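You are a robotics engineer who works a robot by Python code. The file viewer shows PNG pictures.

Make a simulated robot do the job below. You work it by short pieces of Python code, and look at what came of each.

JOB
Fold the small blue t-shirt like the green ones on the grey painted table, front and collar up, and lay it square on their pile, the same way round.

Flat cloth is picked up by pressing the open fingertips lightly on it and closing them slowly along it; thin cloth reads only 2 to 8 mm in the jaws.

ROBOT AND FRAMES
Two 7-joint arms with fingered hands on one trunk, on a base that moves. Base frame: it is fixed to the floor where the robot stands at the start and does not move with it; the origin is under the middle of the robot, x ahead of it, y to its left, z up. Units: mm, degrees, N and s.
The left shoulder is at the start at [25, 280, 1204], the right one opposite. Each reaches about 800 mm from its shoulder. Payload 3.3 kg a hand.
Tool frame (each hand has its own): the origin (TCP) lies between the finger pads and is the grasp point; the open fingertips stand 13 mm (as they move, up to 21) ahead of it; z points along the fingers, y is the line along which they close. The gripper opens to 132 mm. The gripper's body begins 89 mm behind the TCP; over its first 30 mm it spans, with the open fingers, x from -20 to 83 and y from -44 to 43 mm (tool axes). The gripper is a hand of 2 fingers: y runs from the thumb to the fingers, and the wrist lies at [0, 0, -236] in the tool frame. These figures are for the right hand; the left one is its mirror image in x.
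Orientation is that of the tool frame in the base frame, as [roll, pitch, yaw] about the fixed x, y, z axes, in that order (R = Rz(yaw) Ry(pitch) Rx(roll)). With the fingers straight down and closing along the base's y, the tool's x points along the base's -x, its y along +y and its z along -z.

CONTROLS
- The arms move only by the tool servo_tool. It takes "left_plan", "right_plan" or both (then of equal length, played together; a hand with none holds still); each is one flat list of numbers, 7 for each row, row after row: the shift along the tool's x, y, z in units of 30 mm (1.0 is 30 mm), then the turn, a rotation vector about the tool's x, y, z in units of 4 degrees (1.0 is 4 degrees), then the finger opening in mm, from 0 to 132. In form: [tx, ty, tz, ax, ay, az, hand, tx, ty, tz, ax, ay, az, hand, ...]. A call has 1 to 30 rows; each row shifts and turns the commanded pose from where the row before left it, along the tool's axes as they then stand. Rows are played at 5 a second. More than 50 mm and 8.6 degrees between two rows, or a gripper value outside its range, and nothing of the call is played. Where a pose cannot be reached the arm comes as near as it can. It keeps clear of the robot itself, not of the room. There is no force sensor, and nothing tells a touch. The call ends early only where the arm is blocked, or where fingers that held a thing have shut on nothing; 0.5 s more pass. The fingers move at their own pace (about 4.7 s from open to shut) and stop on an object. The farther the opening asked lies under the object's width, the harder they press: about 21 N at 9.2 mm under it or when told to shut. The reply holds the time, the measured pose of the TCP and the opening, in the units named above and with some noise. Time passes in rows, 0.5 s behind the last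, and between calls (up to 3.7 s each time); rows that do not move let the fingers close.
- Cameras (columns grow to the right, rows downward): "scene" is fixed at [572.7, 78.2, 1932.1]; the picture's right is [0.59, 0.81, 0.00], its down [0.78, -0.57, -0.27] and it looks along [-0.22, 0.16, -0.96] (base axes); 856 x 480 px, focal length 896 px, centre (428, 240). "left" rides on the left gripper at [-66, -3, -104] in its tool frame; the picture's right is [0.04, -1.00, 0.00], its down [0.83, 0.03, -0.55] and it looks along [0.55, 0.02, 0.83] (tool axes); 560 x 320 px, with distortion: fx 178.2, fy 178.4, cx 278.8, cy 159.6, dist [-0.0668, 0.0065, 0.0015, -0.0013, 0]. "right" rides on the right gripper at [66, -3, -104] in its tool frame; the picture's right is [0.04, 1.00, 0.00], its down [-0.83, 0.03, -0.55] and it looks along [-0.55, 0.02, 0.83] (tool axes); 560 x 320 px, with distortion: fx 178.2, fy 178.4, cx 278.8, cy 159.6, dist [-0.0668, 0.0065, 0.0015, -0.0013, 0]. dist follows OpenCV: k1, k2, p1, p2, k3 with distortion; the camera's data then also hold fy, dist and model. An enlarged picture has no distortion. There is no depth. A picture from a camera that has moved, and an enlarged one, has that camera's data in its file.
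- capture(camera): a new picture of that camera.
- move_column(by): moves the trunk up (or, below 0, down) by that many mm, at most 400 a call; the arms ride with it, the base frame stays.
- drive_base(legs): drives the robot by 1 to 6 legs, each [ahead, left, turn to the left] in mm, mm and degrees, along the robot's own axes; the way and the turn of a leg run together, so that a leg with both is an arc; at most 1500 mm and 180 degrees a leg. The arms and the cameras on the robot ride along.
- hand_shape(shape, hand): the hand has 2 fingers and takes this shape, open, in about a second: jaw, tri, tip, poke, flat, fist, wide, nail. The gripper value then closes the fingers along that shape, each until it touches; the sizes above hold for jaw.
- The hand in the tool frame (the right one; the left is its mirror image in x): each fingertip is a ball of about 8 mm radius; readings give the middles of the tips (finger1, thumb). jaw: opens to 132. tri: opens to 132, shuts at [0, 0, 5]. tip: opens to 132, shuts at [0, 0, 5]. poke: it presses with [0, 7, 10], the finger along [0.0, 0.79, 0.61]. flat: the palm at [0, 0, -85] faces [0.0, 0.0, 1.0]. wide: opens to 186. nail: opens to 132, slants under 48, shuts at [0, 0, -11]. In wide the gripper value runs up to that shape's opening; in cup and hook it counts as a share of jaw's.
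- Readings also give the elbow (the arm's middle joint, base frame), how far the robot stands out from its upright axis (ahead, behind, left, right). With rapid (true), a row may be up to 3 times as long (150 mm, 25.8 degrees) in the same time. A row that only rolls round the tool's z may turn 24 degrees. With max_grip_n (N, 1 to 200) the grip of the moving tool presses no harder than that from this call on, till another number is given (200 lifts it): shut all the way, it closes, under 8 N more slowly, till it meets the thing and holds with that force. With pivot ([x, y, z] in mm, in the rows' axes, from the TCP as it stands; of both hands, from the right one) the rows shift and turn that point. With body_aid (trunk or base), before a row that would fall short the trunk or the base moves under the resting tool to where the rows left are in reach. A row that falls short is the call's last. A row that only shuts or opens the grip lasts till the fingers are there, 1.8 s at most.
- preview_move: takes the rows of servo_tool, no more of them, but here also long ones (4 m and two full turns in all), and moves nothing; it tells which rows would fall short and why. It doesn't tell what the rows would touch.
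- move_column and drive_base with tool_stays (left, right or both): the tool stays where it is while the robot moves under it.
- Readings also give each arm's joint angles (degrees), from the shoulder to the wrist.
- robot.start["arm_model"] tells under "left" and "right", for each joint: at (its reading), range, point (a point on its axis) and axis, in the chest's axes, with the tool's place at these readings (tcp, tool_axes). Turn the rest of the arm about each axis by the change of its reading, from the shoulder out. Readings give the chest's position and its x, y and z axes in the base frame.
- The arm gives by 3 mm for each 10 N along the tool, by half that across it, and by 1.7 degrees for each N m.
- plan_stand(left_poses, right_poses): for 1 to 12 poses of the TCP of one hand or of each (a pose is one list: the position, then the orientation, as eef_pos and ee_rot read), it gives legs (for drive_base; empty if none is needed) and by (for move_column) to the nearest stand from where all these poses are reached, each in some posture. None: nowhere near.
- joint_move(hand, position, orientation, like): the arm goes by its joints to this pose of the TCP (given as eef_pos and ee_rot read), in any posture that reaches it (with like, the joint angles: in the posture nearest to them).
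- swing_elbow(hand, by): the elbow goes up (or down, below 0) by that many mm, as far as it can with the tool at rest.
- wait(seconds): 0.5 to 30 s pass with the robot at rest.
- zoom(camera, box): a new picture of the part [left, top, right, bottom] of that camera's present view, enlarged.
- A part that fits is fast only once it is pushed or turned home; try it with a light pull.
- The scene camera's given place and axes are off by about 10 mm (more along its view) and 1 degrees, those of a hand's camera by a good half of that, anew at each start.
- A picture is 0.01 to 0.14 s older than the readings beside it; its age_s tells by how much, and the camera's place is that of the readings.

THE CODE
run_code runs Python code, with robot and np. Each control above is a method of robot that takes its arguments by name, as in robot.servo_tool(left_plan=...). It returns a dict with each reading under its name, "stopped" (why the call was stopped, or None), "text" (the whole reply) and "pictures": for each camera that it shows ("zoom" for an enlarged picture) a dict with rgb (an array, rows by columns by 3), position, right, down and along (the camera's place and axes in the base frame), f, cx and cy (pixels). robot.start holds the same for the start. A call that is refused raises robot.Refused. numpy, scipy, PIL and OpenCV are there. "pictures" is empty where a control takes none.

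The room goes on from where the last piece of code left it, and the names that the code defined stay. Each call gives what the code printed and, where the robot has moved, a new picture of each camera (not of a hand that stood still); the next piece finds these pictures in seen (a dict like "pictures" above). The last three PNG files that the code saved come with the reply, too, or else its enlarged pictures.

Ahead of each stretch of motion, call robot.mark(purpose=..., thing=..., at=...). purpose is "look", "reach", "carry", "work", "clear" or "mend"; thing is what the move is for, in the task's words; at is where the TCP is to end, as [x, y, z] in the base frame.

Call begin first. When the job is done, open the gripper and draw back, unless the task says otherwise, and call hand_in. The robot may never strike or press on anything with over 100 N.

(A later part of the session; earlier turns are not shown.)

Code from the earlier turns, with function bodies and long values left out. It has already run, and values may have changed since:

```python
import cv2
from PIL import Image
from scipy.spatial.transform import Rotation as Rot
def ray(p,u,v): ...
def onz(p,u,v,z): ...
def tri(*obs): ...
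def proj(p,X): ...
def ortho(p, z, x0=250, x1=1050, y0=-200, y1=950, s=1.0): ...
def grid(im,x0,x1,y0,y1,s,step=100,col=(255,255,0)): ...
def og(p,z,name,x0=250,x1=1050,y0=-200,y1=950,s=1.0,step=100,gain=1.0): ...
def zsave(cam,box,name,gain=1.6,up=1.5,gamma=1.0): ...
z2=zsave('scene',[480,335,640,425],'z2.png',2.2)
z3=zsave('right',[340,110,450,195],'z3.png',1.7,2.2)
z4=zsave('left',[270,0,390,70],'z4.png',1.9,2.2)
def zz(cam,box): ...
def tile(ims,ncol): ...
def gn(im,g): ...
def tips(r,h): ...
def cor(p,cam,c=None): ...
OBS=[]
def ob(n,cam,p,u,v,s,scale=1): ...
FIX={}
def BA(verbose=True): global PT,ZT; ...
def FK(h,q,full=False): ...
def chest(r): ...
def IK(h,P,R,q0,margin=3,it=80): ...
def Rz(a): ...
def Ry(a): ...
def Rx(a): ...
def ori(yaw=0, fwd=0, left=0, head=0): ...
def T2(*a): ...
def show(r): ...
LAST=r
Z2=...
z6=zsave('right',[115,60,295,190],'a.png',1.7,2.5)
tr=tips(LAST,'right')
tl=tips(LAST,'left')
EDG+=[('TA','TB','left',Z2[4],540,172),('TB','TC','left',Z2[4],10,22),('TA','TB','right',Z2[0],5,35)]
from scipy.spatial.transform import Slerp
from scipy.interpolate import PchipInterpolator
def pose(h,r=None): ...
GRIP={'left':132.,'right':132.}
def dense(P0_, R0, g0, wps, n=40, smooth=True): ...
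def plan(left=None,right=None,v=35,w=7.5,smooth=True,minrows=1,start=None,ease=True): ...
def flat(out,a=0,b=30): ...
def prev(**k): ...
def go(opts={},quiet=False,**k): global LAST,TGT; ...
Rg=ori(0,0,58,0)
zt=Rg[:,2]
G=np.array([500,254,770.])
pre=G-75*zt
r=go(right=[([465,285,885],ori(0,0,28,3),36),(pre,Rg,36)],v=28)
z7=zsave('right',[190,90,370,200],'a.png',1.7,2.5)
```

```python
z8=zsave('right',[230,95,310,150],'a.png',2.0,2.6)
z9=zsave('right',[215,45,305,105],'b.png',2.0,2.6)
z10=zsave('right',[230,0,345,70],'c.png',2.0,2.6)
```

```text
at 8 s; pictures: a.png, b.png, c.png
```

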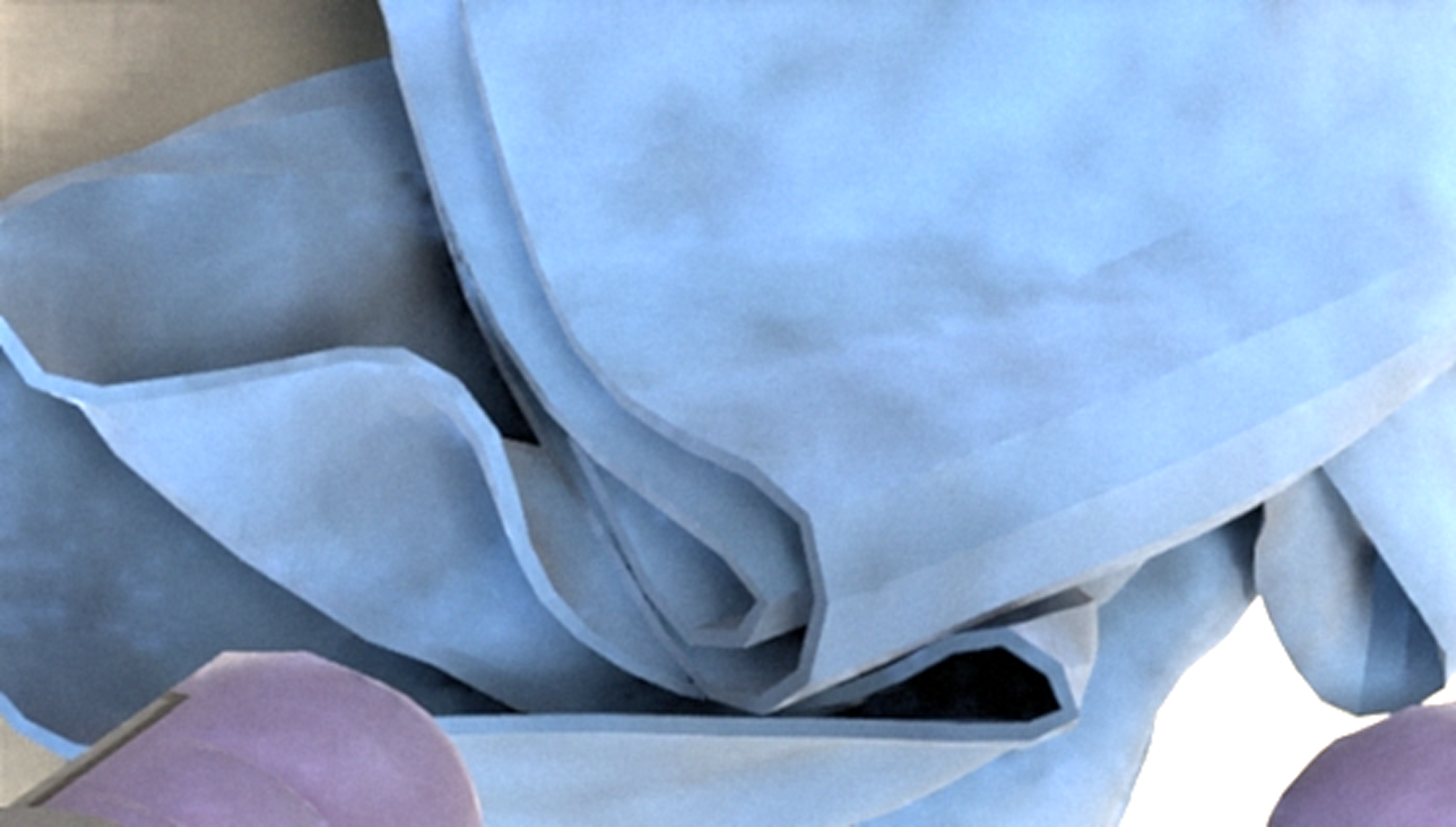

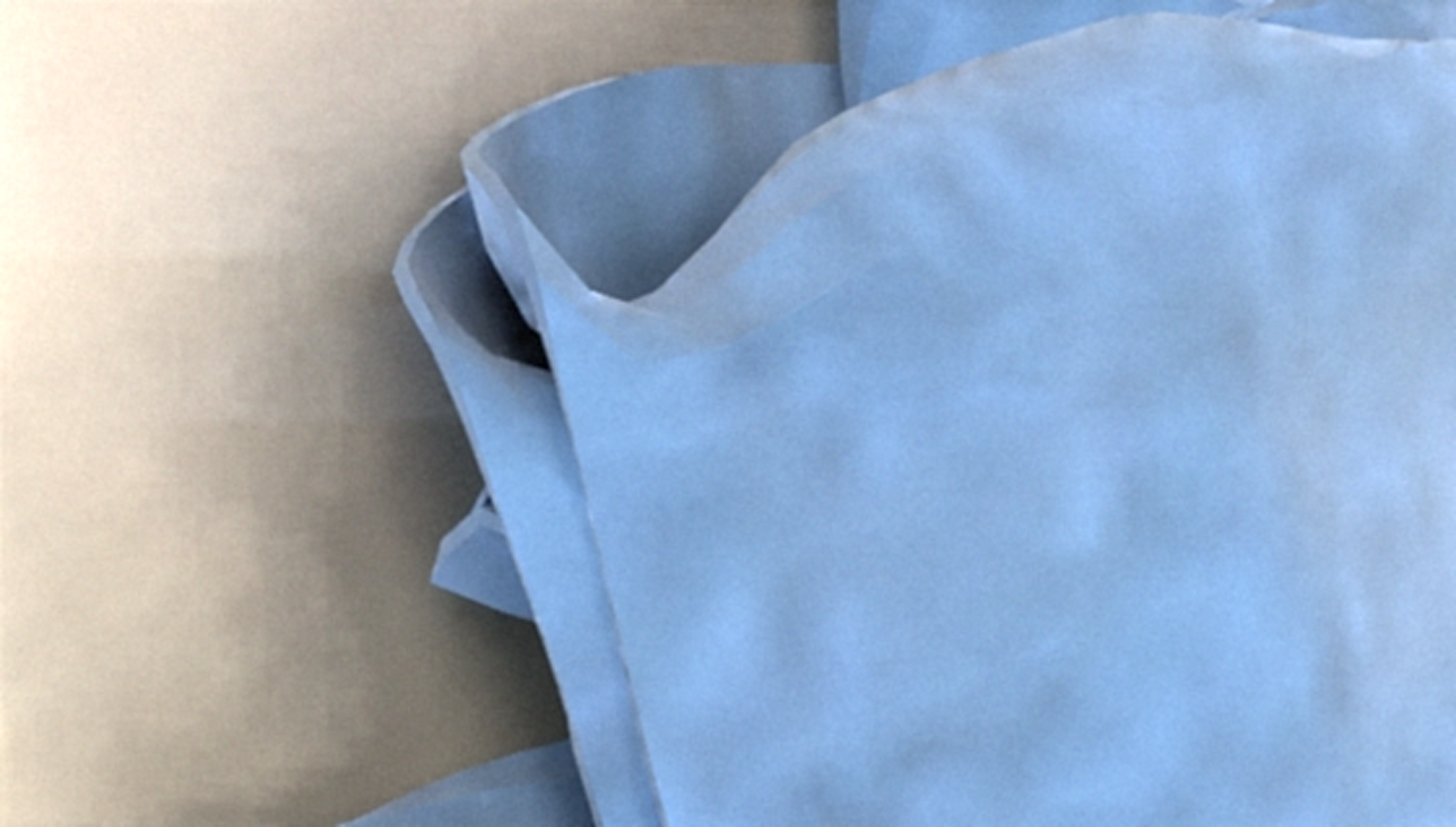

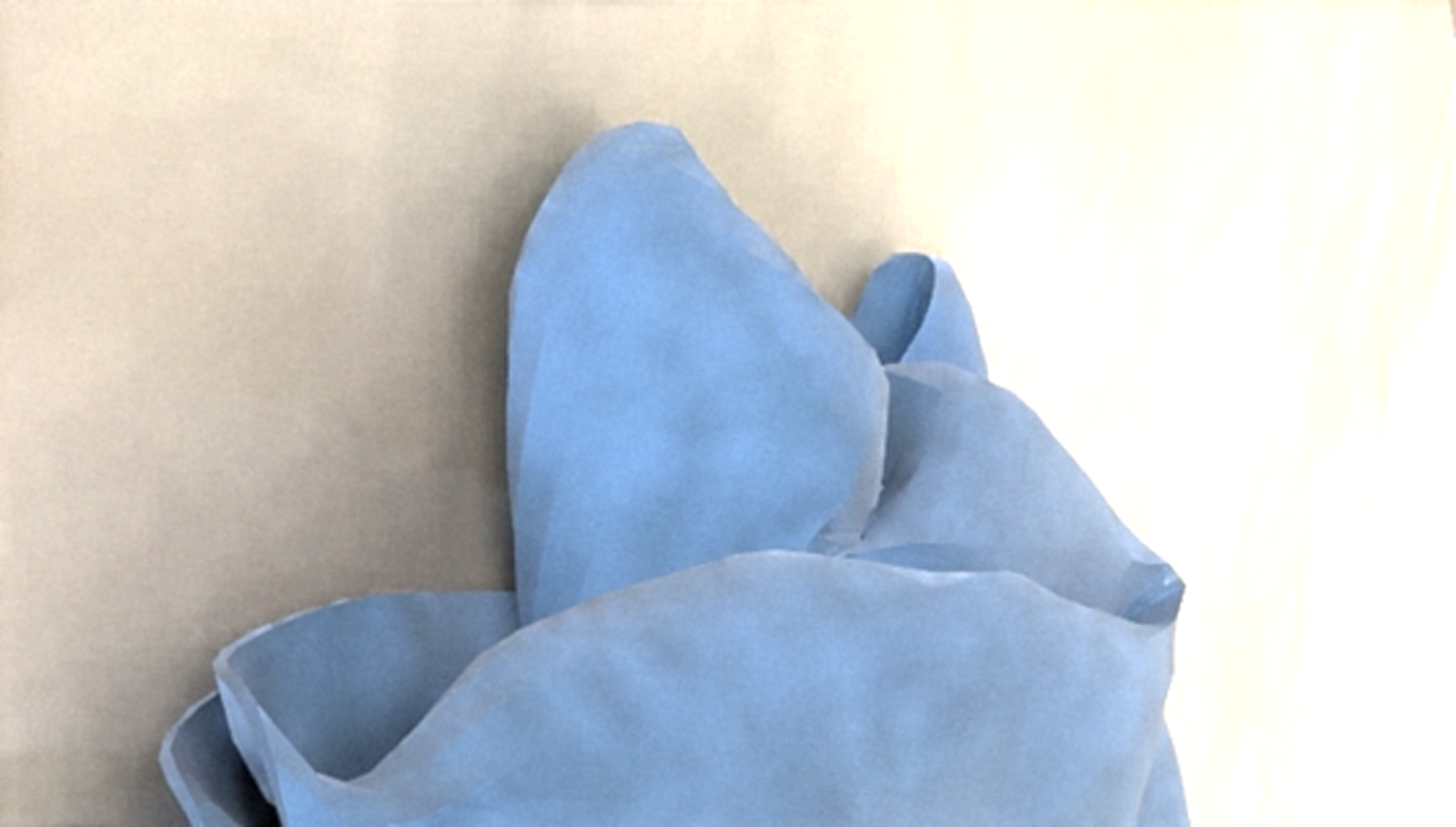

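```python
ob('h','right',z8,808,520,5,2.6);ob('e','right',z7,245,170,5,2.5);ob('Bt','right',z7,652,610,5,2.5);ob('c','right',z10,1183,585,8,2.6)
zs=zz('scene',[540,120,683,200]);Image.fromarray(gn(zs['rgb'],1.5)).save('b.png')
BA()
q8=cor(z8,'right');q9=cor(z9,'right')
def ony(p,u,v,y):
    o,d=ray(p,u,v);return (o+d*(y-o[1])/d[1]).round(0)
for n,(u,v) in dict(top1=(600,390),top2=(500,170),top3=(465,0),inner=(460,260),under=(620,560),Ufar=(760,705),g=(400,350),g2=(540,580)).items():
    print(n,[ony(q8,u/2.6,v/2.6,y) for y in (235,245,255)])
for n,(u,v) in dict(corner=(435,580),c2=(485,510),c3=(530,618),nearTop=(465,155),nearLow=(395,270)).items():
    print(n,[ony(q9,u/2.6,v/2.6,y) for y in (235,245,255,265,280)])
print(T2((z9,'right',465,155,2.6),(z6,'right',318,255,2.5),(z2,'scene',72,65,1.5)))
og(cor(zz('scene',[470,320,580,410]),'scene'),757,'a.png',x0=430,x1=560,y0=190,y1=320,s=7,step=10,gain=2)
```

```text
{'scene': array([ -4.43,   5.65, -11.97,   0.1 ,  -1.09,  -1.09]), 'left': array([-1.03,  0.22,  4.37, -0.62,  0.12, -0.06]), 'right': array([-0.89, -1.53,  6.01, -0.81, -0.06, -0.23])} zt 720.2 +- 1.8
Bt [624.4 300.9 735.5]
TA [371.6 -97.6 720.3]
TB [298.4 526.3 720.1]
TC [424.4 912.8 720.3]
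TD [916.9 -34.8 720.2]
a [430.5 416.7 726.7]
b [406.5 389.7 724.2]
c [438.9 393.8 765.4]
e [493.7 211.6 728.8]
f [528.7 214.8 727.8]
h [507.6 240.3 774.7]
k [516.5 407.2 773. ]
[('Bt', 'r', [1.8, 0.8])]
top1 [array([501., 235., 762.]), array([506., 245., 754.]), array([512., 255., 746.])]
top2 [array([489., 235., 754.]), array([493., 245., 746.]), array([497., 255., 738.])]
top3 [array([479., 235., 752.]), array([482., 245., 743.]), array([485., 255., 735.])]
inner [array([495., 235., 750.]), array([500., 245., 742.]), array([505., 255., 733.])]
under [array([513., 235., 763.]), array([519., 245., 756.]), array([525., 255., 748.])]
Ufar [array([520., 235., 775.]), array([527., 245., 768.]), array([533., 255., 761.])]
g [array([503., 235., 745.]), array([508., 245., 736.]), array([513., 255., 727.])]
g2 [array([517., 235., 756.]), array([523., 245., 748.]), array([529., 255., 740.])]
corner [array([474., 235., 733.]), array([477., 245., 724.]), array([480., 255., 714.]), array([483., 265., 704.]), array([487., 280., 689.])]
c2 [array([469., 235., 739.]), array([471., 245., 729.]), array([474., 255., 720.]), array([476., 265., 711.]), array([480., 280., 697.])]
c3 [array([475., 235., 742.]), array([478., 245., 733.]), array([481., 255., 724.]), array([484., 265., 715.]), array([489., 280., 701.])]
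nearTop [array([447., 235., 739.]), array([448., 245., 730.]), array([449., 255., 720.]), array([450., 265., 711.]), array([451., 280., 697.])]
nearLow [array([454., 235., 732.]), array([456., 245., 722.]), array([457., 255., 712.]), array([459., 265., 702.]), array([461., 280., 688.])]
(array([450.7, 234.8, 742.9]), [4.7, 4.0, 2.4])
at 8 s; pictures: b.png, a.png
```

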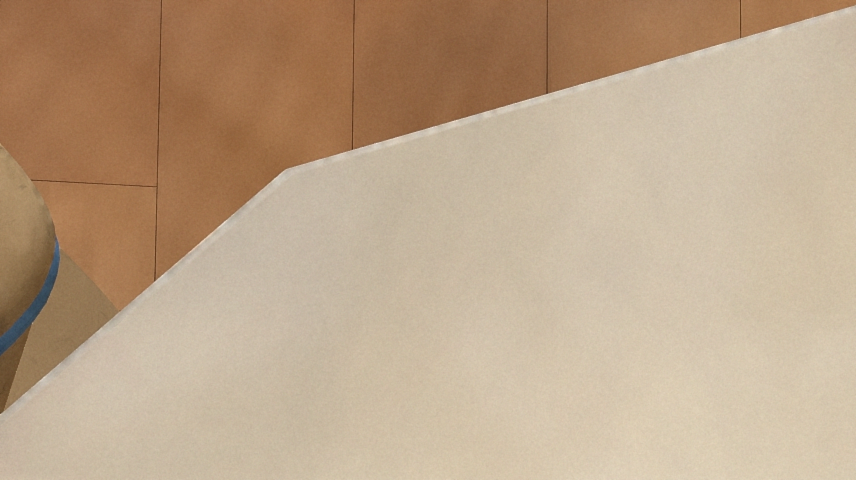

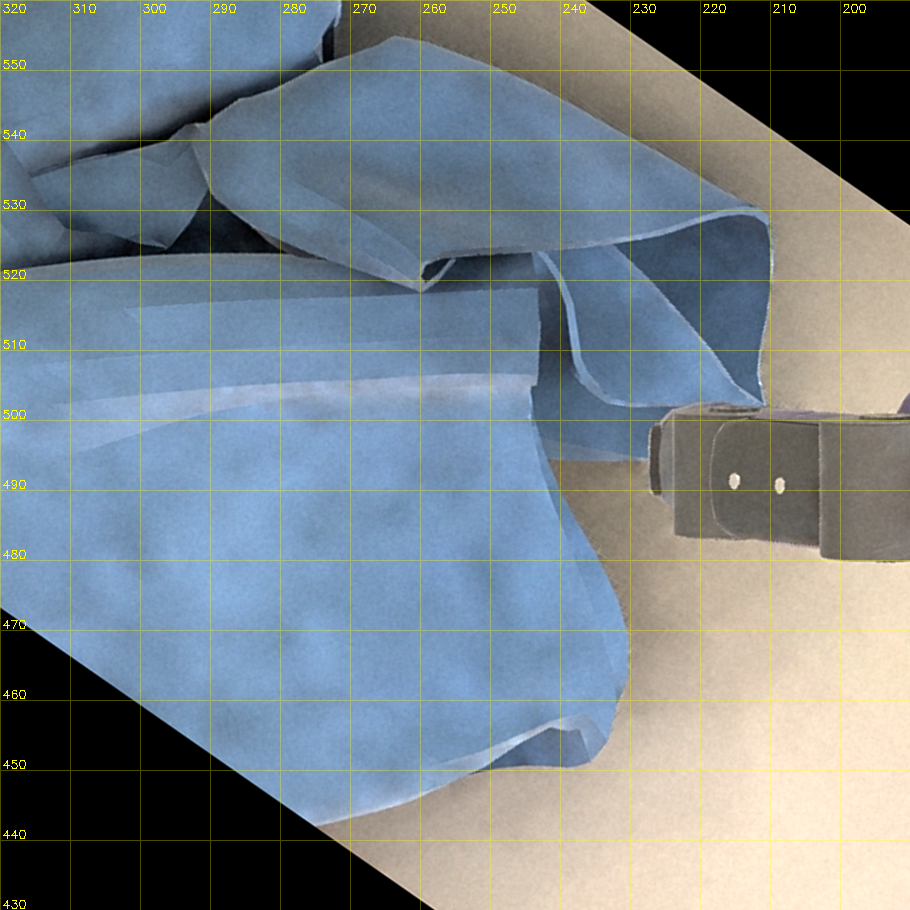

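```python
ob('TB','scene',zs,287,169,3);BA(False);print(ZT)
print(LAST['right_fingertips'],LAST['right_grip_width'])
Rg=ori(90,0,20);zt=Rg[:,2];print(Rg.round(2))
G=np.array([511,222,738.])
prev(right=[(G-45*zt,Rg,56),(G,Rg,56)])
prev(right=[(G-45*zt,Rg,56),(G,Rg,56),([500,240,900],ori(90,0,30),0),([470,330,1260],ori(90,0,60),0)])
prev(left=[([470,720,960],ori(90,0,-35),90)])
```

```text
720.2118427364715
[[0.3, 24.8, 4.2], [0.4, -26.2, 5.1]] 35.4
[[-0.   -1.    0.  ]
 [-0.94  0.    0.34]
 [-0.34  0.   -0.94]]
16 rows: every row is in reach
right fingertips at the last pose, as now bent (base frame): [[486.0, 223.0, 732.0], [537.0, 223.0, 732.0]]
31 rows: every row is in reach
right fingertips at the last pose, as now bent (base frame): [[446.0, 333.0, 1257.0], [497.0, 333.0, 1257.0]]
13 rows: every row is in reach
left fingertips at the last pose, as now bent (base frame): [[395.0, 718.0, 957.0], [544.0, 718.0, 957.0]]
at 8 s; pictures: scene
```

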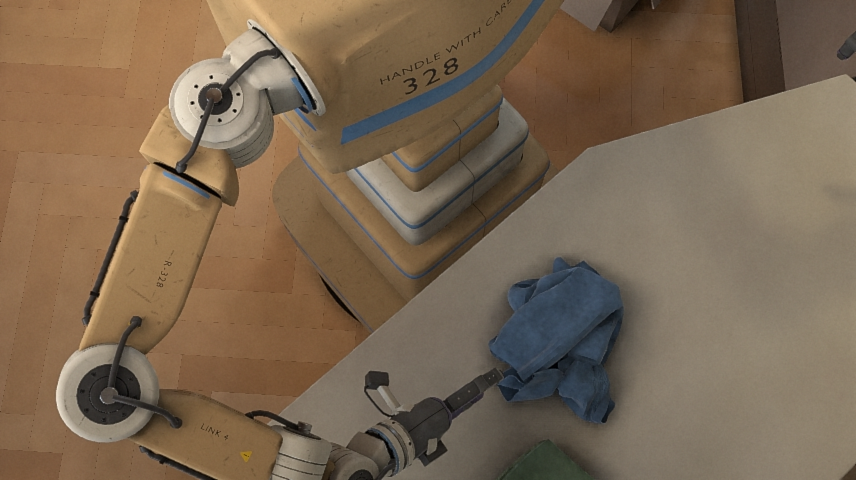

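```python
G=np.array([511,221,734.])
robot.mark(purpose='reach',thing='small blue t-shirt, sleeve cuff',at=G.tolist())
r=go(right=[([505,198,800],ori(60,0,33),50),(G-32*zt,Rg,50)],v=25,w=8)
z7=zsave('right',[190,90,370,200],'a.png',1.7,2.5)
q=cor(z7,'right');print(proj(q,[PT['e'],PT['f'],PT['h']])*2.5)
```

```text
t 11.8 stopped None
left [425.3, 837.6, 968.5] [-180.0, -0.2, -173.9] w 131.9 q [128.9, -12.3, 103.2, 92.4, 83.8, 34.3, -77.8] el [325.0, 650.0, 1267.0]
right [510.3, 209.4, 762.7] [179.9, 20.0, -90.1] w 49.3 q [106.6, 39.7, -124.4, 103.4, -43.8, 11.3, -19.8] el [394.0, -40.0, 1143.0]
base [78.4, 378.8, 6.1] chest [96.8, 378.8, 1103.9]
right err [-0.7 -0.7 -1.4] 0.1
[[850.65936405 252.44319059]
 [537.0113035  255.66073195]
 [709.62966742 741.4808966 ]]
at 12 s; pictures: scene, right, a.png
```

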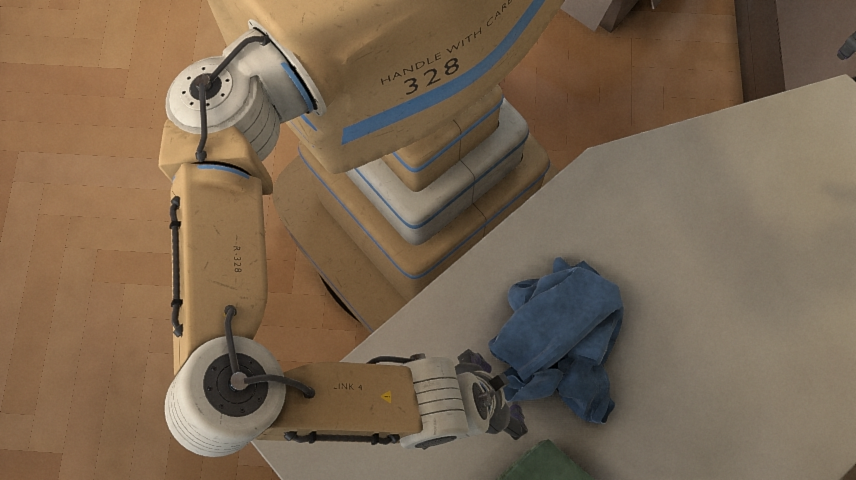

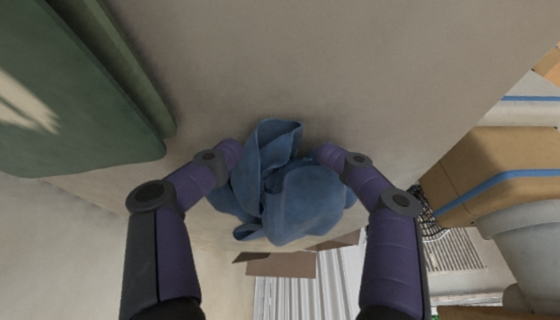

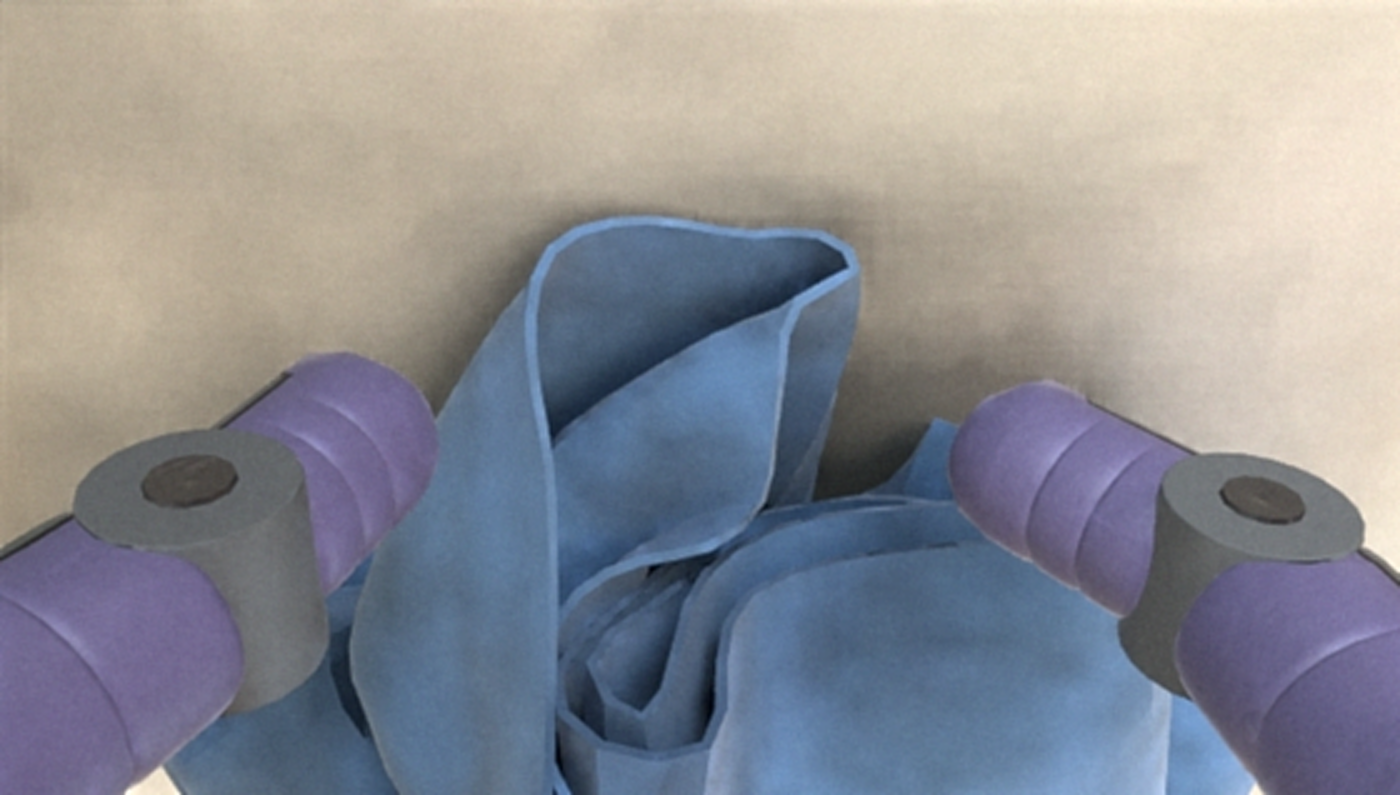

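```python
G=np.array([511,222,732.5])
r=go(right=[(G,Rg,50)],v=12)
def grip(opts={},n=1,**k):
    global LAST
    kw={h+'_plan':[0,0,0,0,0,0,float(g)]*n for h,g in k.items()}
    r=robot.servo_tool(**kw,**opts);LAST=r
    for h,g in k.items(): GRIP[h]=float(g)
    show(r);return r
r=grip(right=0,n=2)
print(r['right_fingertips'])
z7=zsave('right',[190,90,370,200],'a.png',1.7,2.5)
```

```text
t 13.0 stopped None
left [425.0, 837.6, 968.9] [-180.0, -0.1, -173.9] w 131.9 q [129.0, -12.3, 103.2, 92.3, 83.9, 34.4, -77.8] el [325.0, 650.0, 1267.0]
right [510.4, 221.5, 734.5] [179.8, 20.0, -90.1] w 49.9 q [102.8, 36.4, -126.0, 100.4, -40.0, 9.3, -19.7] el [404.0, -25.0, 1127.0]
base [78.4, 378.8, 6.1] chest [96.3, 378.8, 1103.2]
right err [-0.6 -0.5  2. ] 0.2
t 16.5 stopped None
left [425.3, 837.7, 968.6] [-180.0, -0.1, -173.9] w 131.9 q [129.1, -12.3, 103.2, 92.3, 83.9, 34.4, -77.8] el [325.0, 650.0, 1267.0]
right [510.9, 222.0, 733.2] [179.9, 20.0, -90.1] w 8.4 q [102.6, 36.3, -126.0, 100.4, -39.9, 9.1, -19.8] el [404.0, -25.0, 1126.0]
base [78.4, 378.8, 6.1] chest [96.9, 379.0, 1103.1]
[[0.4, 21.7, 4.2], [-0.1, 2.7, 3.9]]
at 17 s; pictures: scene, right, a.png
```

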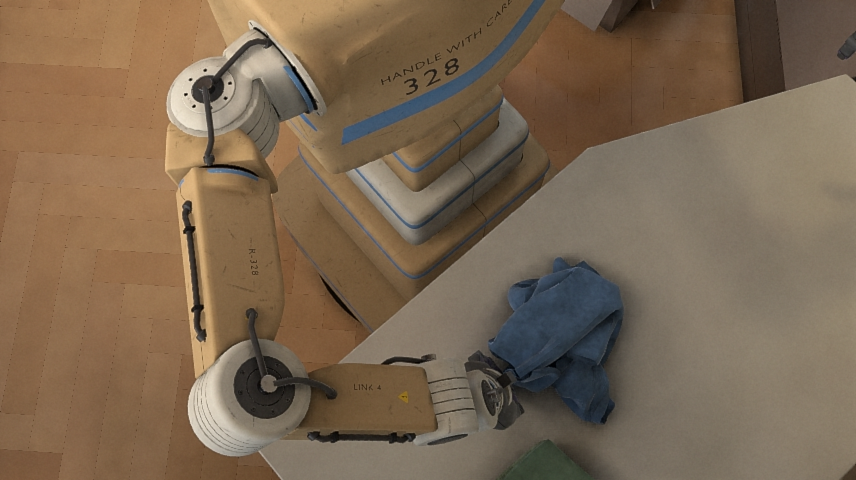

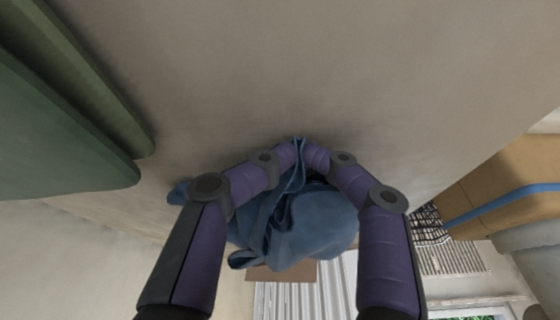

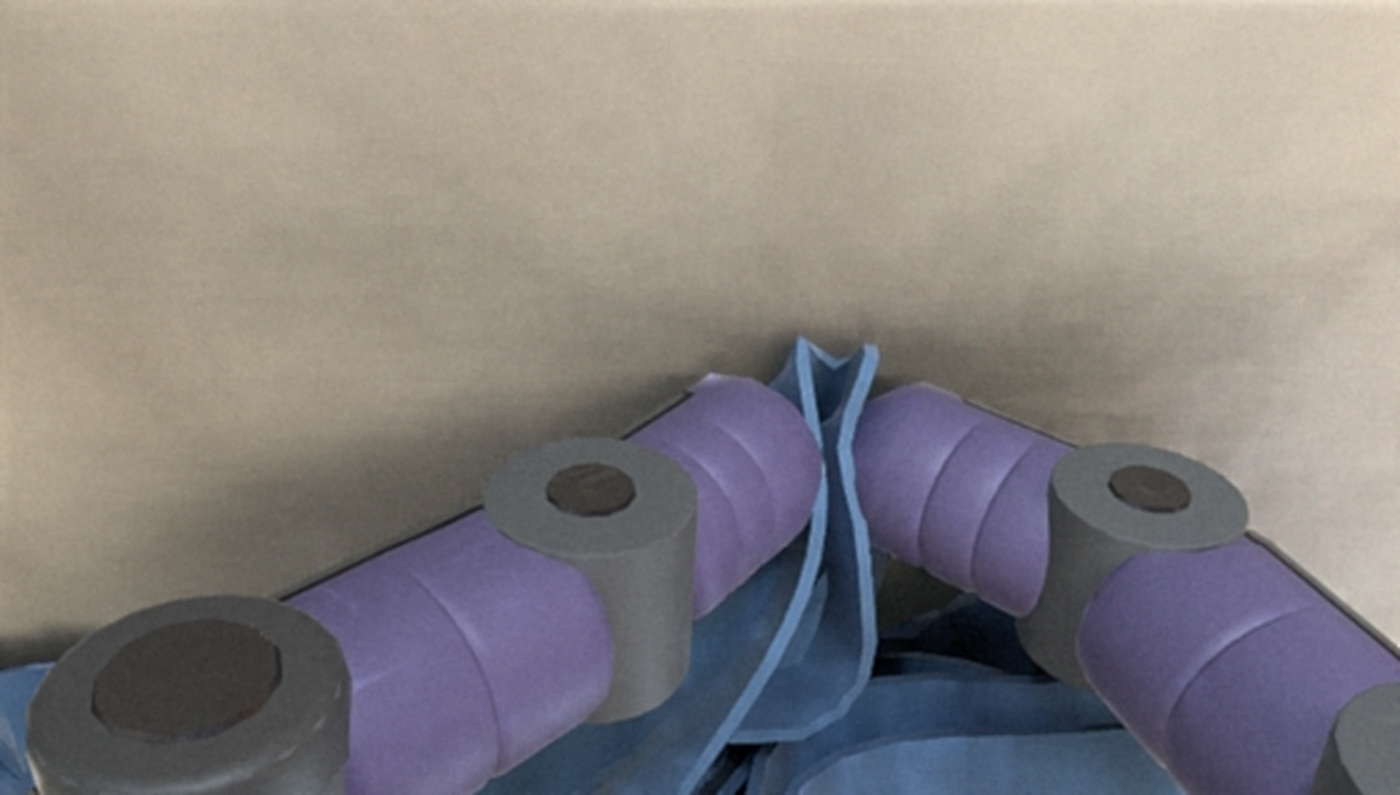

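```python
ZT=722.5
robot.mark(purpose='work',thing='small blue t-shirt: lift by the cuff so that it unfolds',at=[490,290,930])
r=go(right=[([510,228,775],ori(90,0,22),0),([490,290,930],ori(90,0,35),0)],left=[([430,820,968],ori(15,0,-5),132),([455,760,962],ori(60,0,-22),110)],v=25)
print(r['right_fingertips'])
z7=zsave('right',[190,90,370,200],'a.png',1.7,2)
```

```text
t 20.0 stopped None
left [453.7, 759.9, 963.0] [-168.8, -18.9, -121.8] w 109.6 q [141.7, 6.7, 139.7, 86.8, 69.6, 50.3, -16.3] el [283.0, 733.0, 1303.0]
right [489.1, 289.7, 929.9] [-179.9, 35.0, -90.0] w 7.2 q [121.9, 44.1, -112.1, 113.9, -43.3, 23.6, -3.0] el [365.0, -59.0, 1203.0]
base [78.4, 378.8, 6.1] chest [96.6, 379.1, 1103.4]
left err [-1.3 -0.1  1. ] 0.2
right err [-0.9 -0.3 -0.1] 0.1
[[0.4, 21.7, 4.2], [-0.1, 2.7, 3.9]]
at 20 s; pictures: scene, right, left, a.png
```

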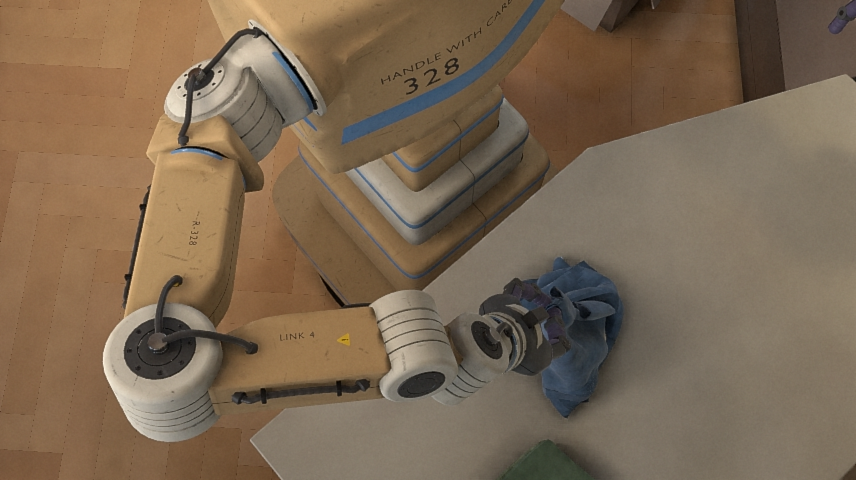

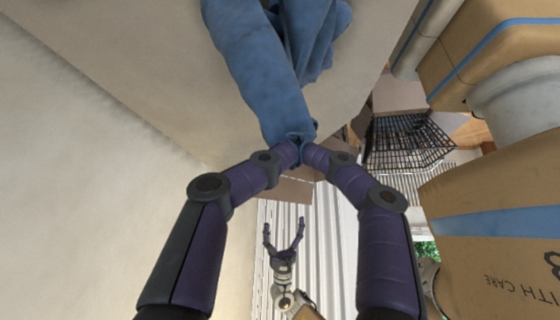

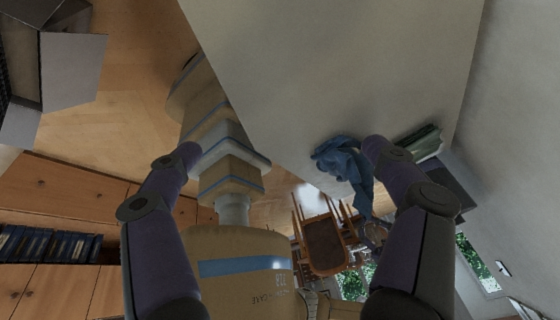

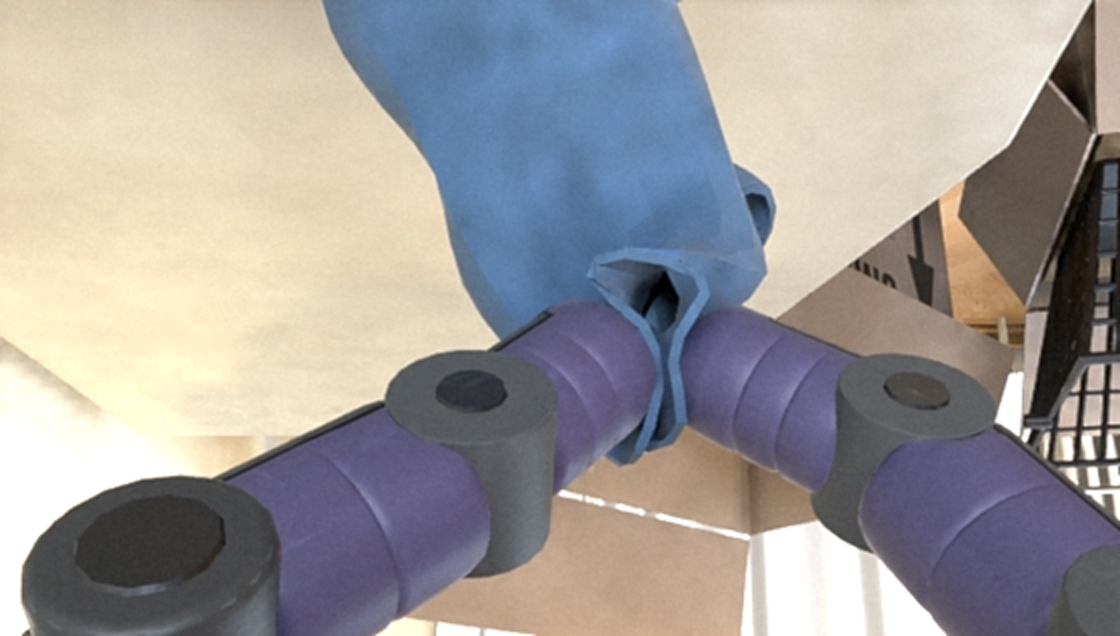

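```python
robot.mark(purpose='work',thing='small blue t-shirt: lift by the cuff so that it unfolds',at=[500,380,1250])
r=go(right=[([500,380,1250],ori(90,0,55),0)],left=[([480,730,930],ori(90,0,-45),90)],v=30)
z7=zsave('left',[140,40,420,300],'a.png',1.8,2.5)
```

```text
t 22.4 stopped None
left [467.2, 743.4, 944.5] [-172.0, -33.4, -106.5] w 97.4 q [131.9, 17.9, 146.8, 72.9, 82.5, 51.0, 12.3] el [298.0, 787.0, 1253.0]
right [496.8, 345.9, 1130.0] [179.8, 47.5, -89.9] w 7.0 q [134.3, 38.2, -98.4, 96.8, -44.9, 44.6, 7.8] el [346.0, -35.0, 1261.0]
base [78.4, 378.8, 6.1] chest [96.9, 379.5, 1102.6]
left err [-12.8  13.4  14.5] 17.4
right err [  -3.2  -34.1 -120. ] 7.5
at 23 s; pictures: scene, right, left, a.png
```

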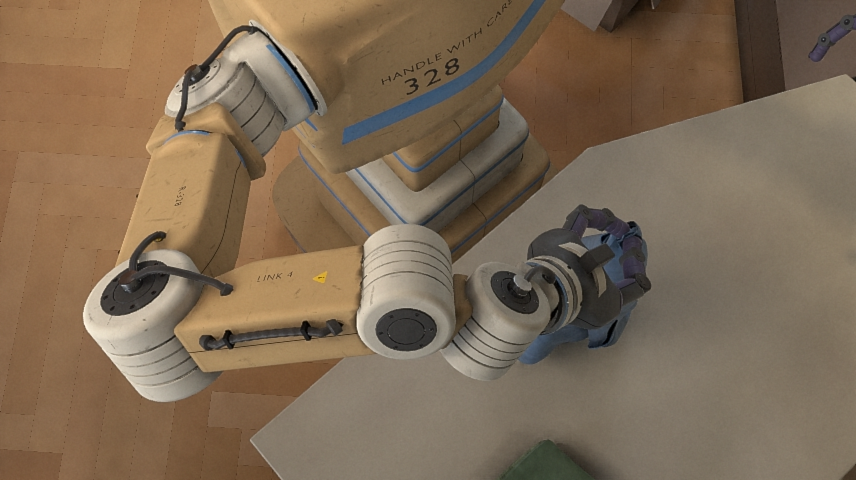

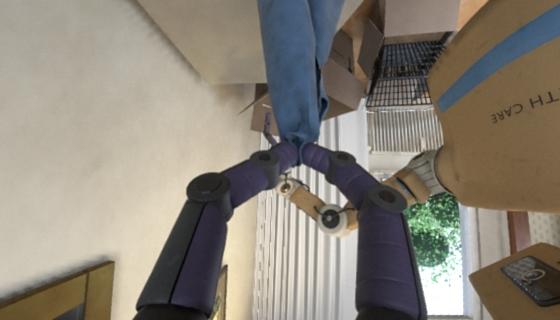

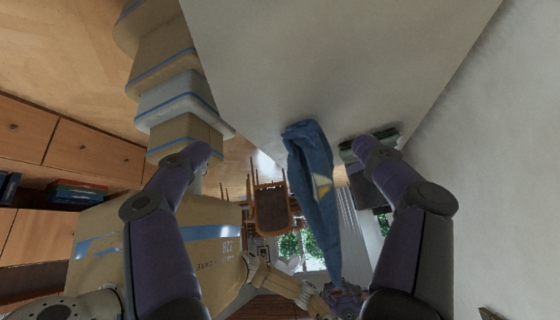

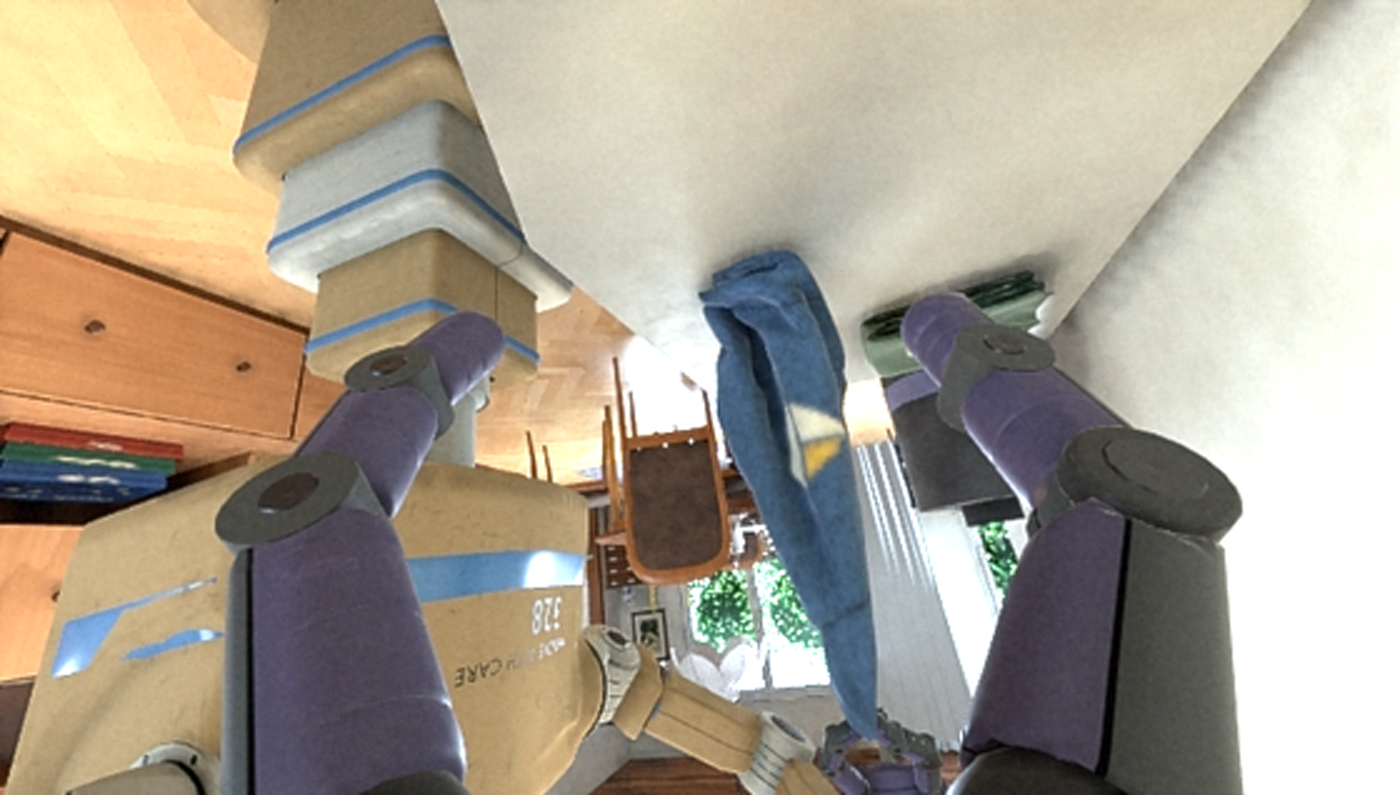

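```python
print(r['text'][-500:])
robot.mark(purpose='work',thing='small blue t-shirt: lift by the cuff so that it unfolds',at=[500,380,1270])
r=go(right=[([500,380,1270],ori(90,0,55),0)],v=30)
def zrot(cam,box,name,gain=1.8,up=2.5):
    p=zz(cam,box);im=cv2.resize(gn(p['rgb'],gain),None,fx=up,fy=up,interpolation=cv2.INTER_CUBIC)
    Image.fromarray(im).save(name);return p
z7=zrot('left',[230,110,400,260],'a.png')
```

```text
, 3.6, 3.2]]
right_joint angles: [134.3, 38.2, -98.4, 96.8, -44.9, 44.6, 7.8]
right_elbow: [346.0, -35.0, 1261.0]
left joints allow a turn about the tool's z of: [180.0, -160.0]
right joints allow a turn about the tool's z of: [180.0, -200.0]
trunk travel left (down, up): [-385.0, 376.0]
robot x, y, heading: [78.4, 378.8, 6.1]
stands out: [500.0, 290.0, 560.0, 500.0]
chest position: [96.9, 379.5, 1102.6]
chest axes: [[0.9925, 0.1047, -0.0631], [-0.1049, 0.9945, -0.0004], [0.0627, 0.0071, 0.998]]
t 25.5 stopped None
left [466.8, 743.6, 944.2] [-172.0, -33.4, -106.5] w 97.4 q [131.9, 17.8, 146.6, 73.0, 82.5, 50.9, 12.1] el [298.0, 787.0, 1254.0]
right [499.4, 379.9, 1270.5] [-179.8, 54.8, -89.7] w 7.0 q [143.4, 25.8, -96.0, 70.7, -47.8, 59.5, 8.9] el [330.0, 20.0, 1311.0]
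base [78.4, 378.8, 6.1] chest [96.7, 379.9, 1102.6]
right err [-0.6 -0.1  0.5] 0.3
at 26 s; pictures: scene, right, a.png
```

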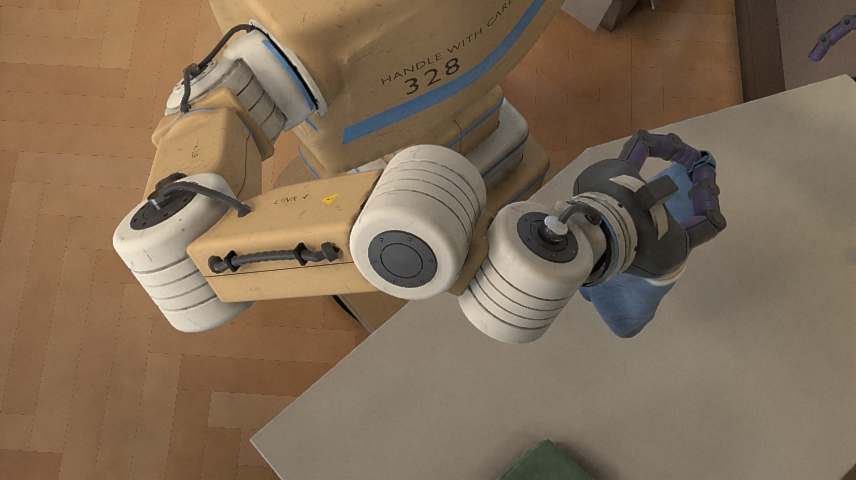

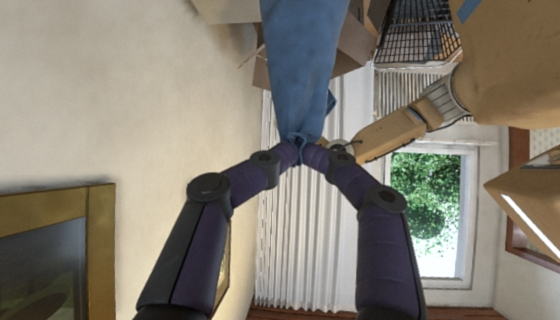

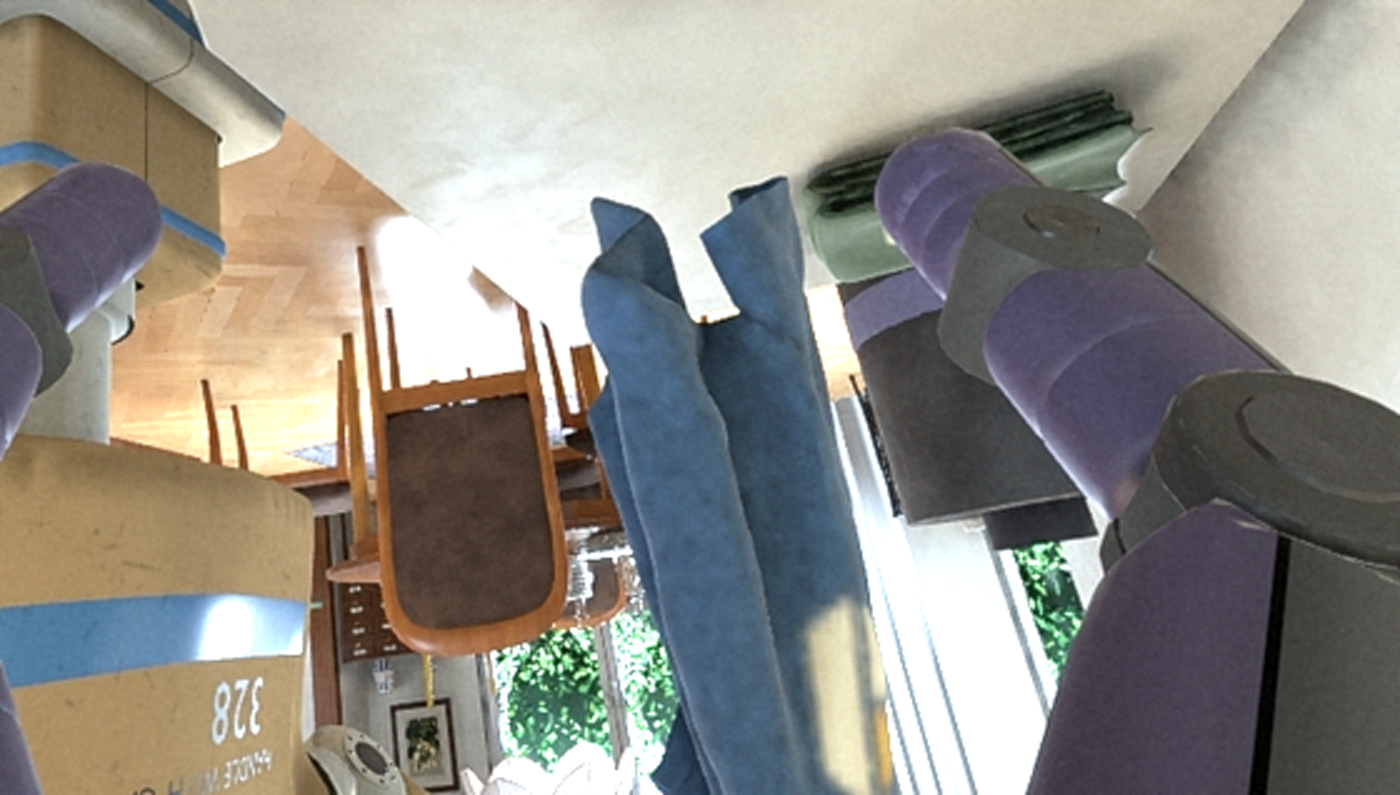

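```python
zl=zrot('left',[270,125,350,200],'a.png',2.2,2.5)
zs=zrot('scene',[560,140,740,350],'b.png',2.2,1.6)
zl2=zrot('left',[230,120,420,320],'c.png',2.0,2.8)
q=cor(z7,'left')
for n,(u,v) in dict(cuffA=(787,178),cuffB=(702,235),cuffC=(730,197),pit=(740,315),hem=(595,200)).items():
    print(n,[ony(q,u/2.5,v/2.5,y) for y in (340,380,420)])
# box flap at the left
print('scene blue tip ray',[onz(cor(seen['scene'],'scene'),628,337,z).round(0) for z in (750,800,900,1000)])
```

```text
cuffA [array([567., 340., 769.]), array([560., 380., 786.]), array([554., 420., 804.])]
cuffB [array([511., 340., 792.]), array([509., 380., 808.]), array([507., 420., 824.])]
cuffC [array([532., 340., 772.]), array([528., 380., 790.]), array([525., 420., 807.])]
pit [array([521., 340., 845.]), array([518., 380., 857.]), array([515., 420., 868.])]
hem [array([453., 340., 754.]), array([455., 380., 773.]), array([458., 420., 791.])]
scene blue tip ray [array([551., 394., 750.]), array([552., 380., 800.]), array([555., 353., 900.]), array([ 557.,  326., 1000.])]
at 28 s; pictures: a.png, b.png, c.png
```

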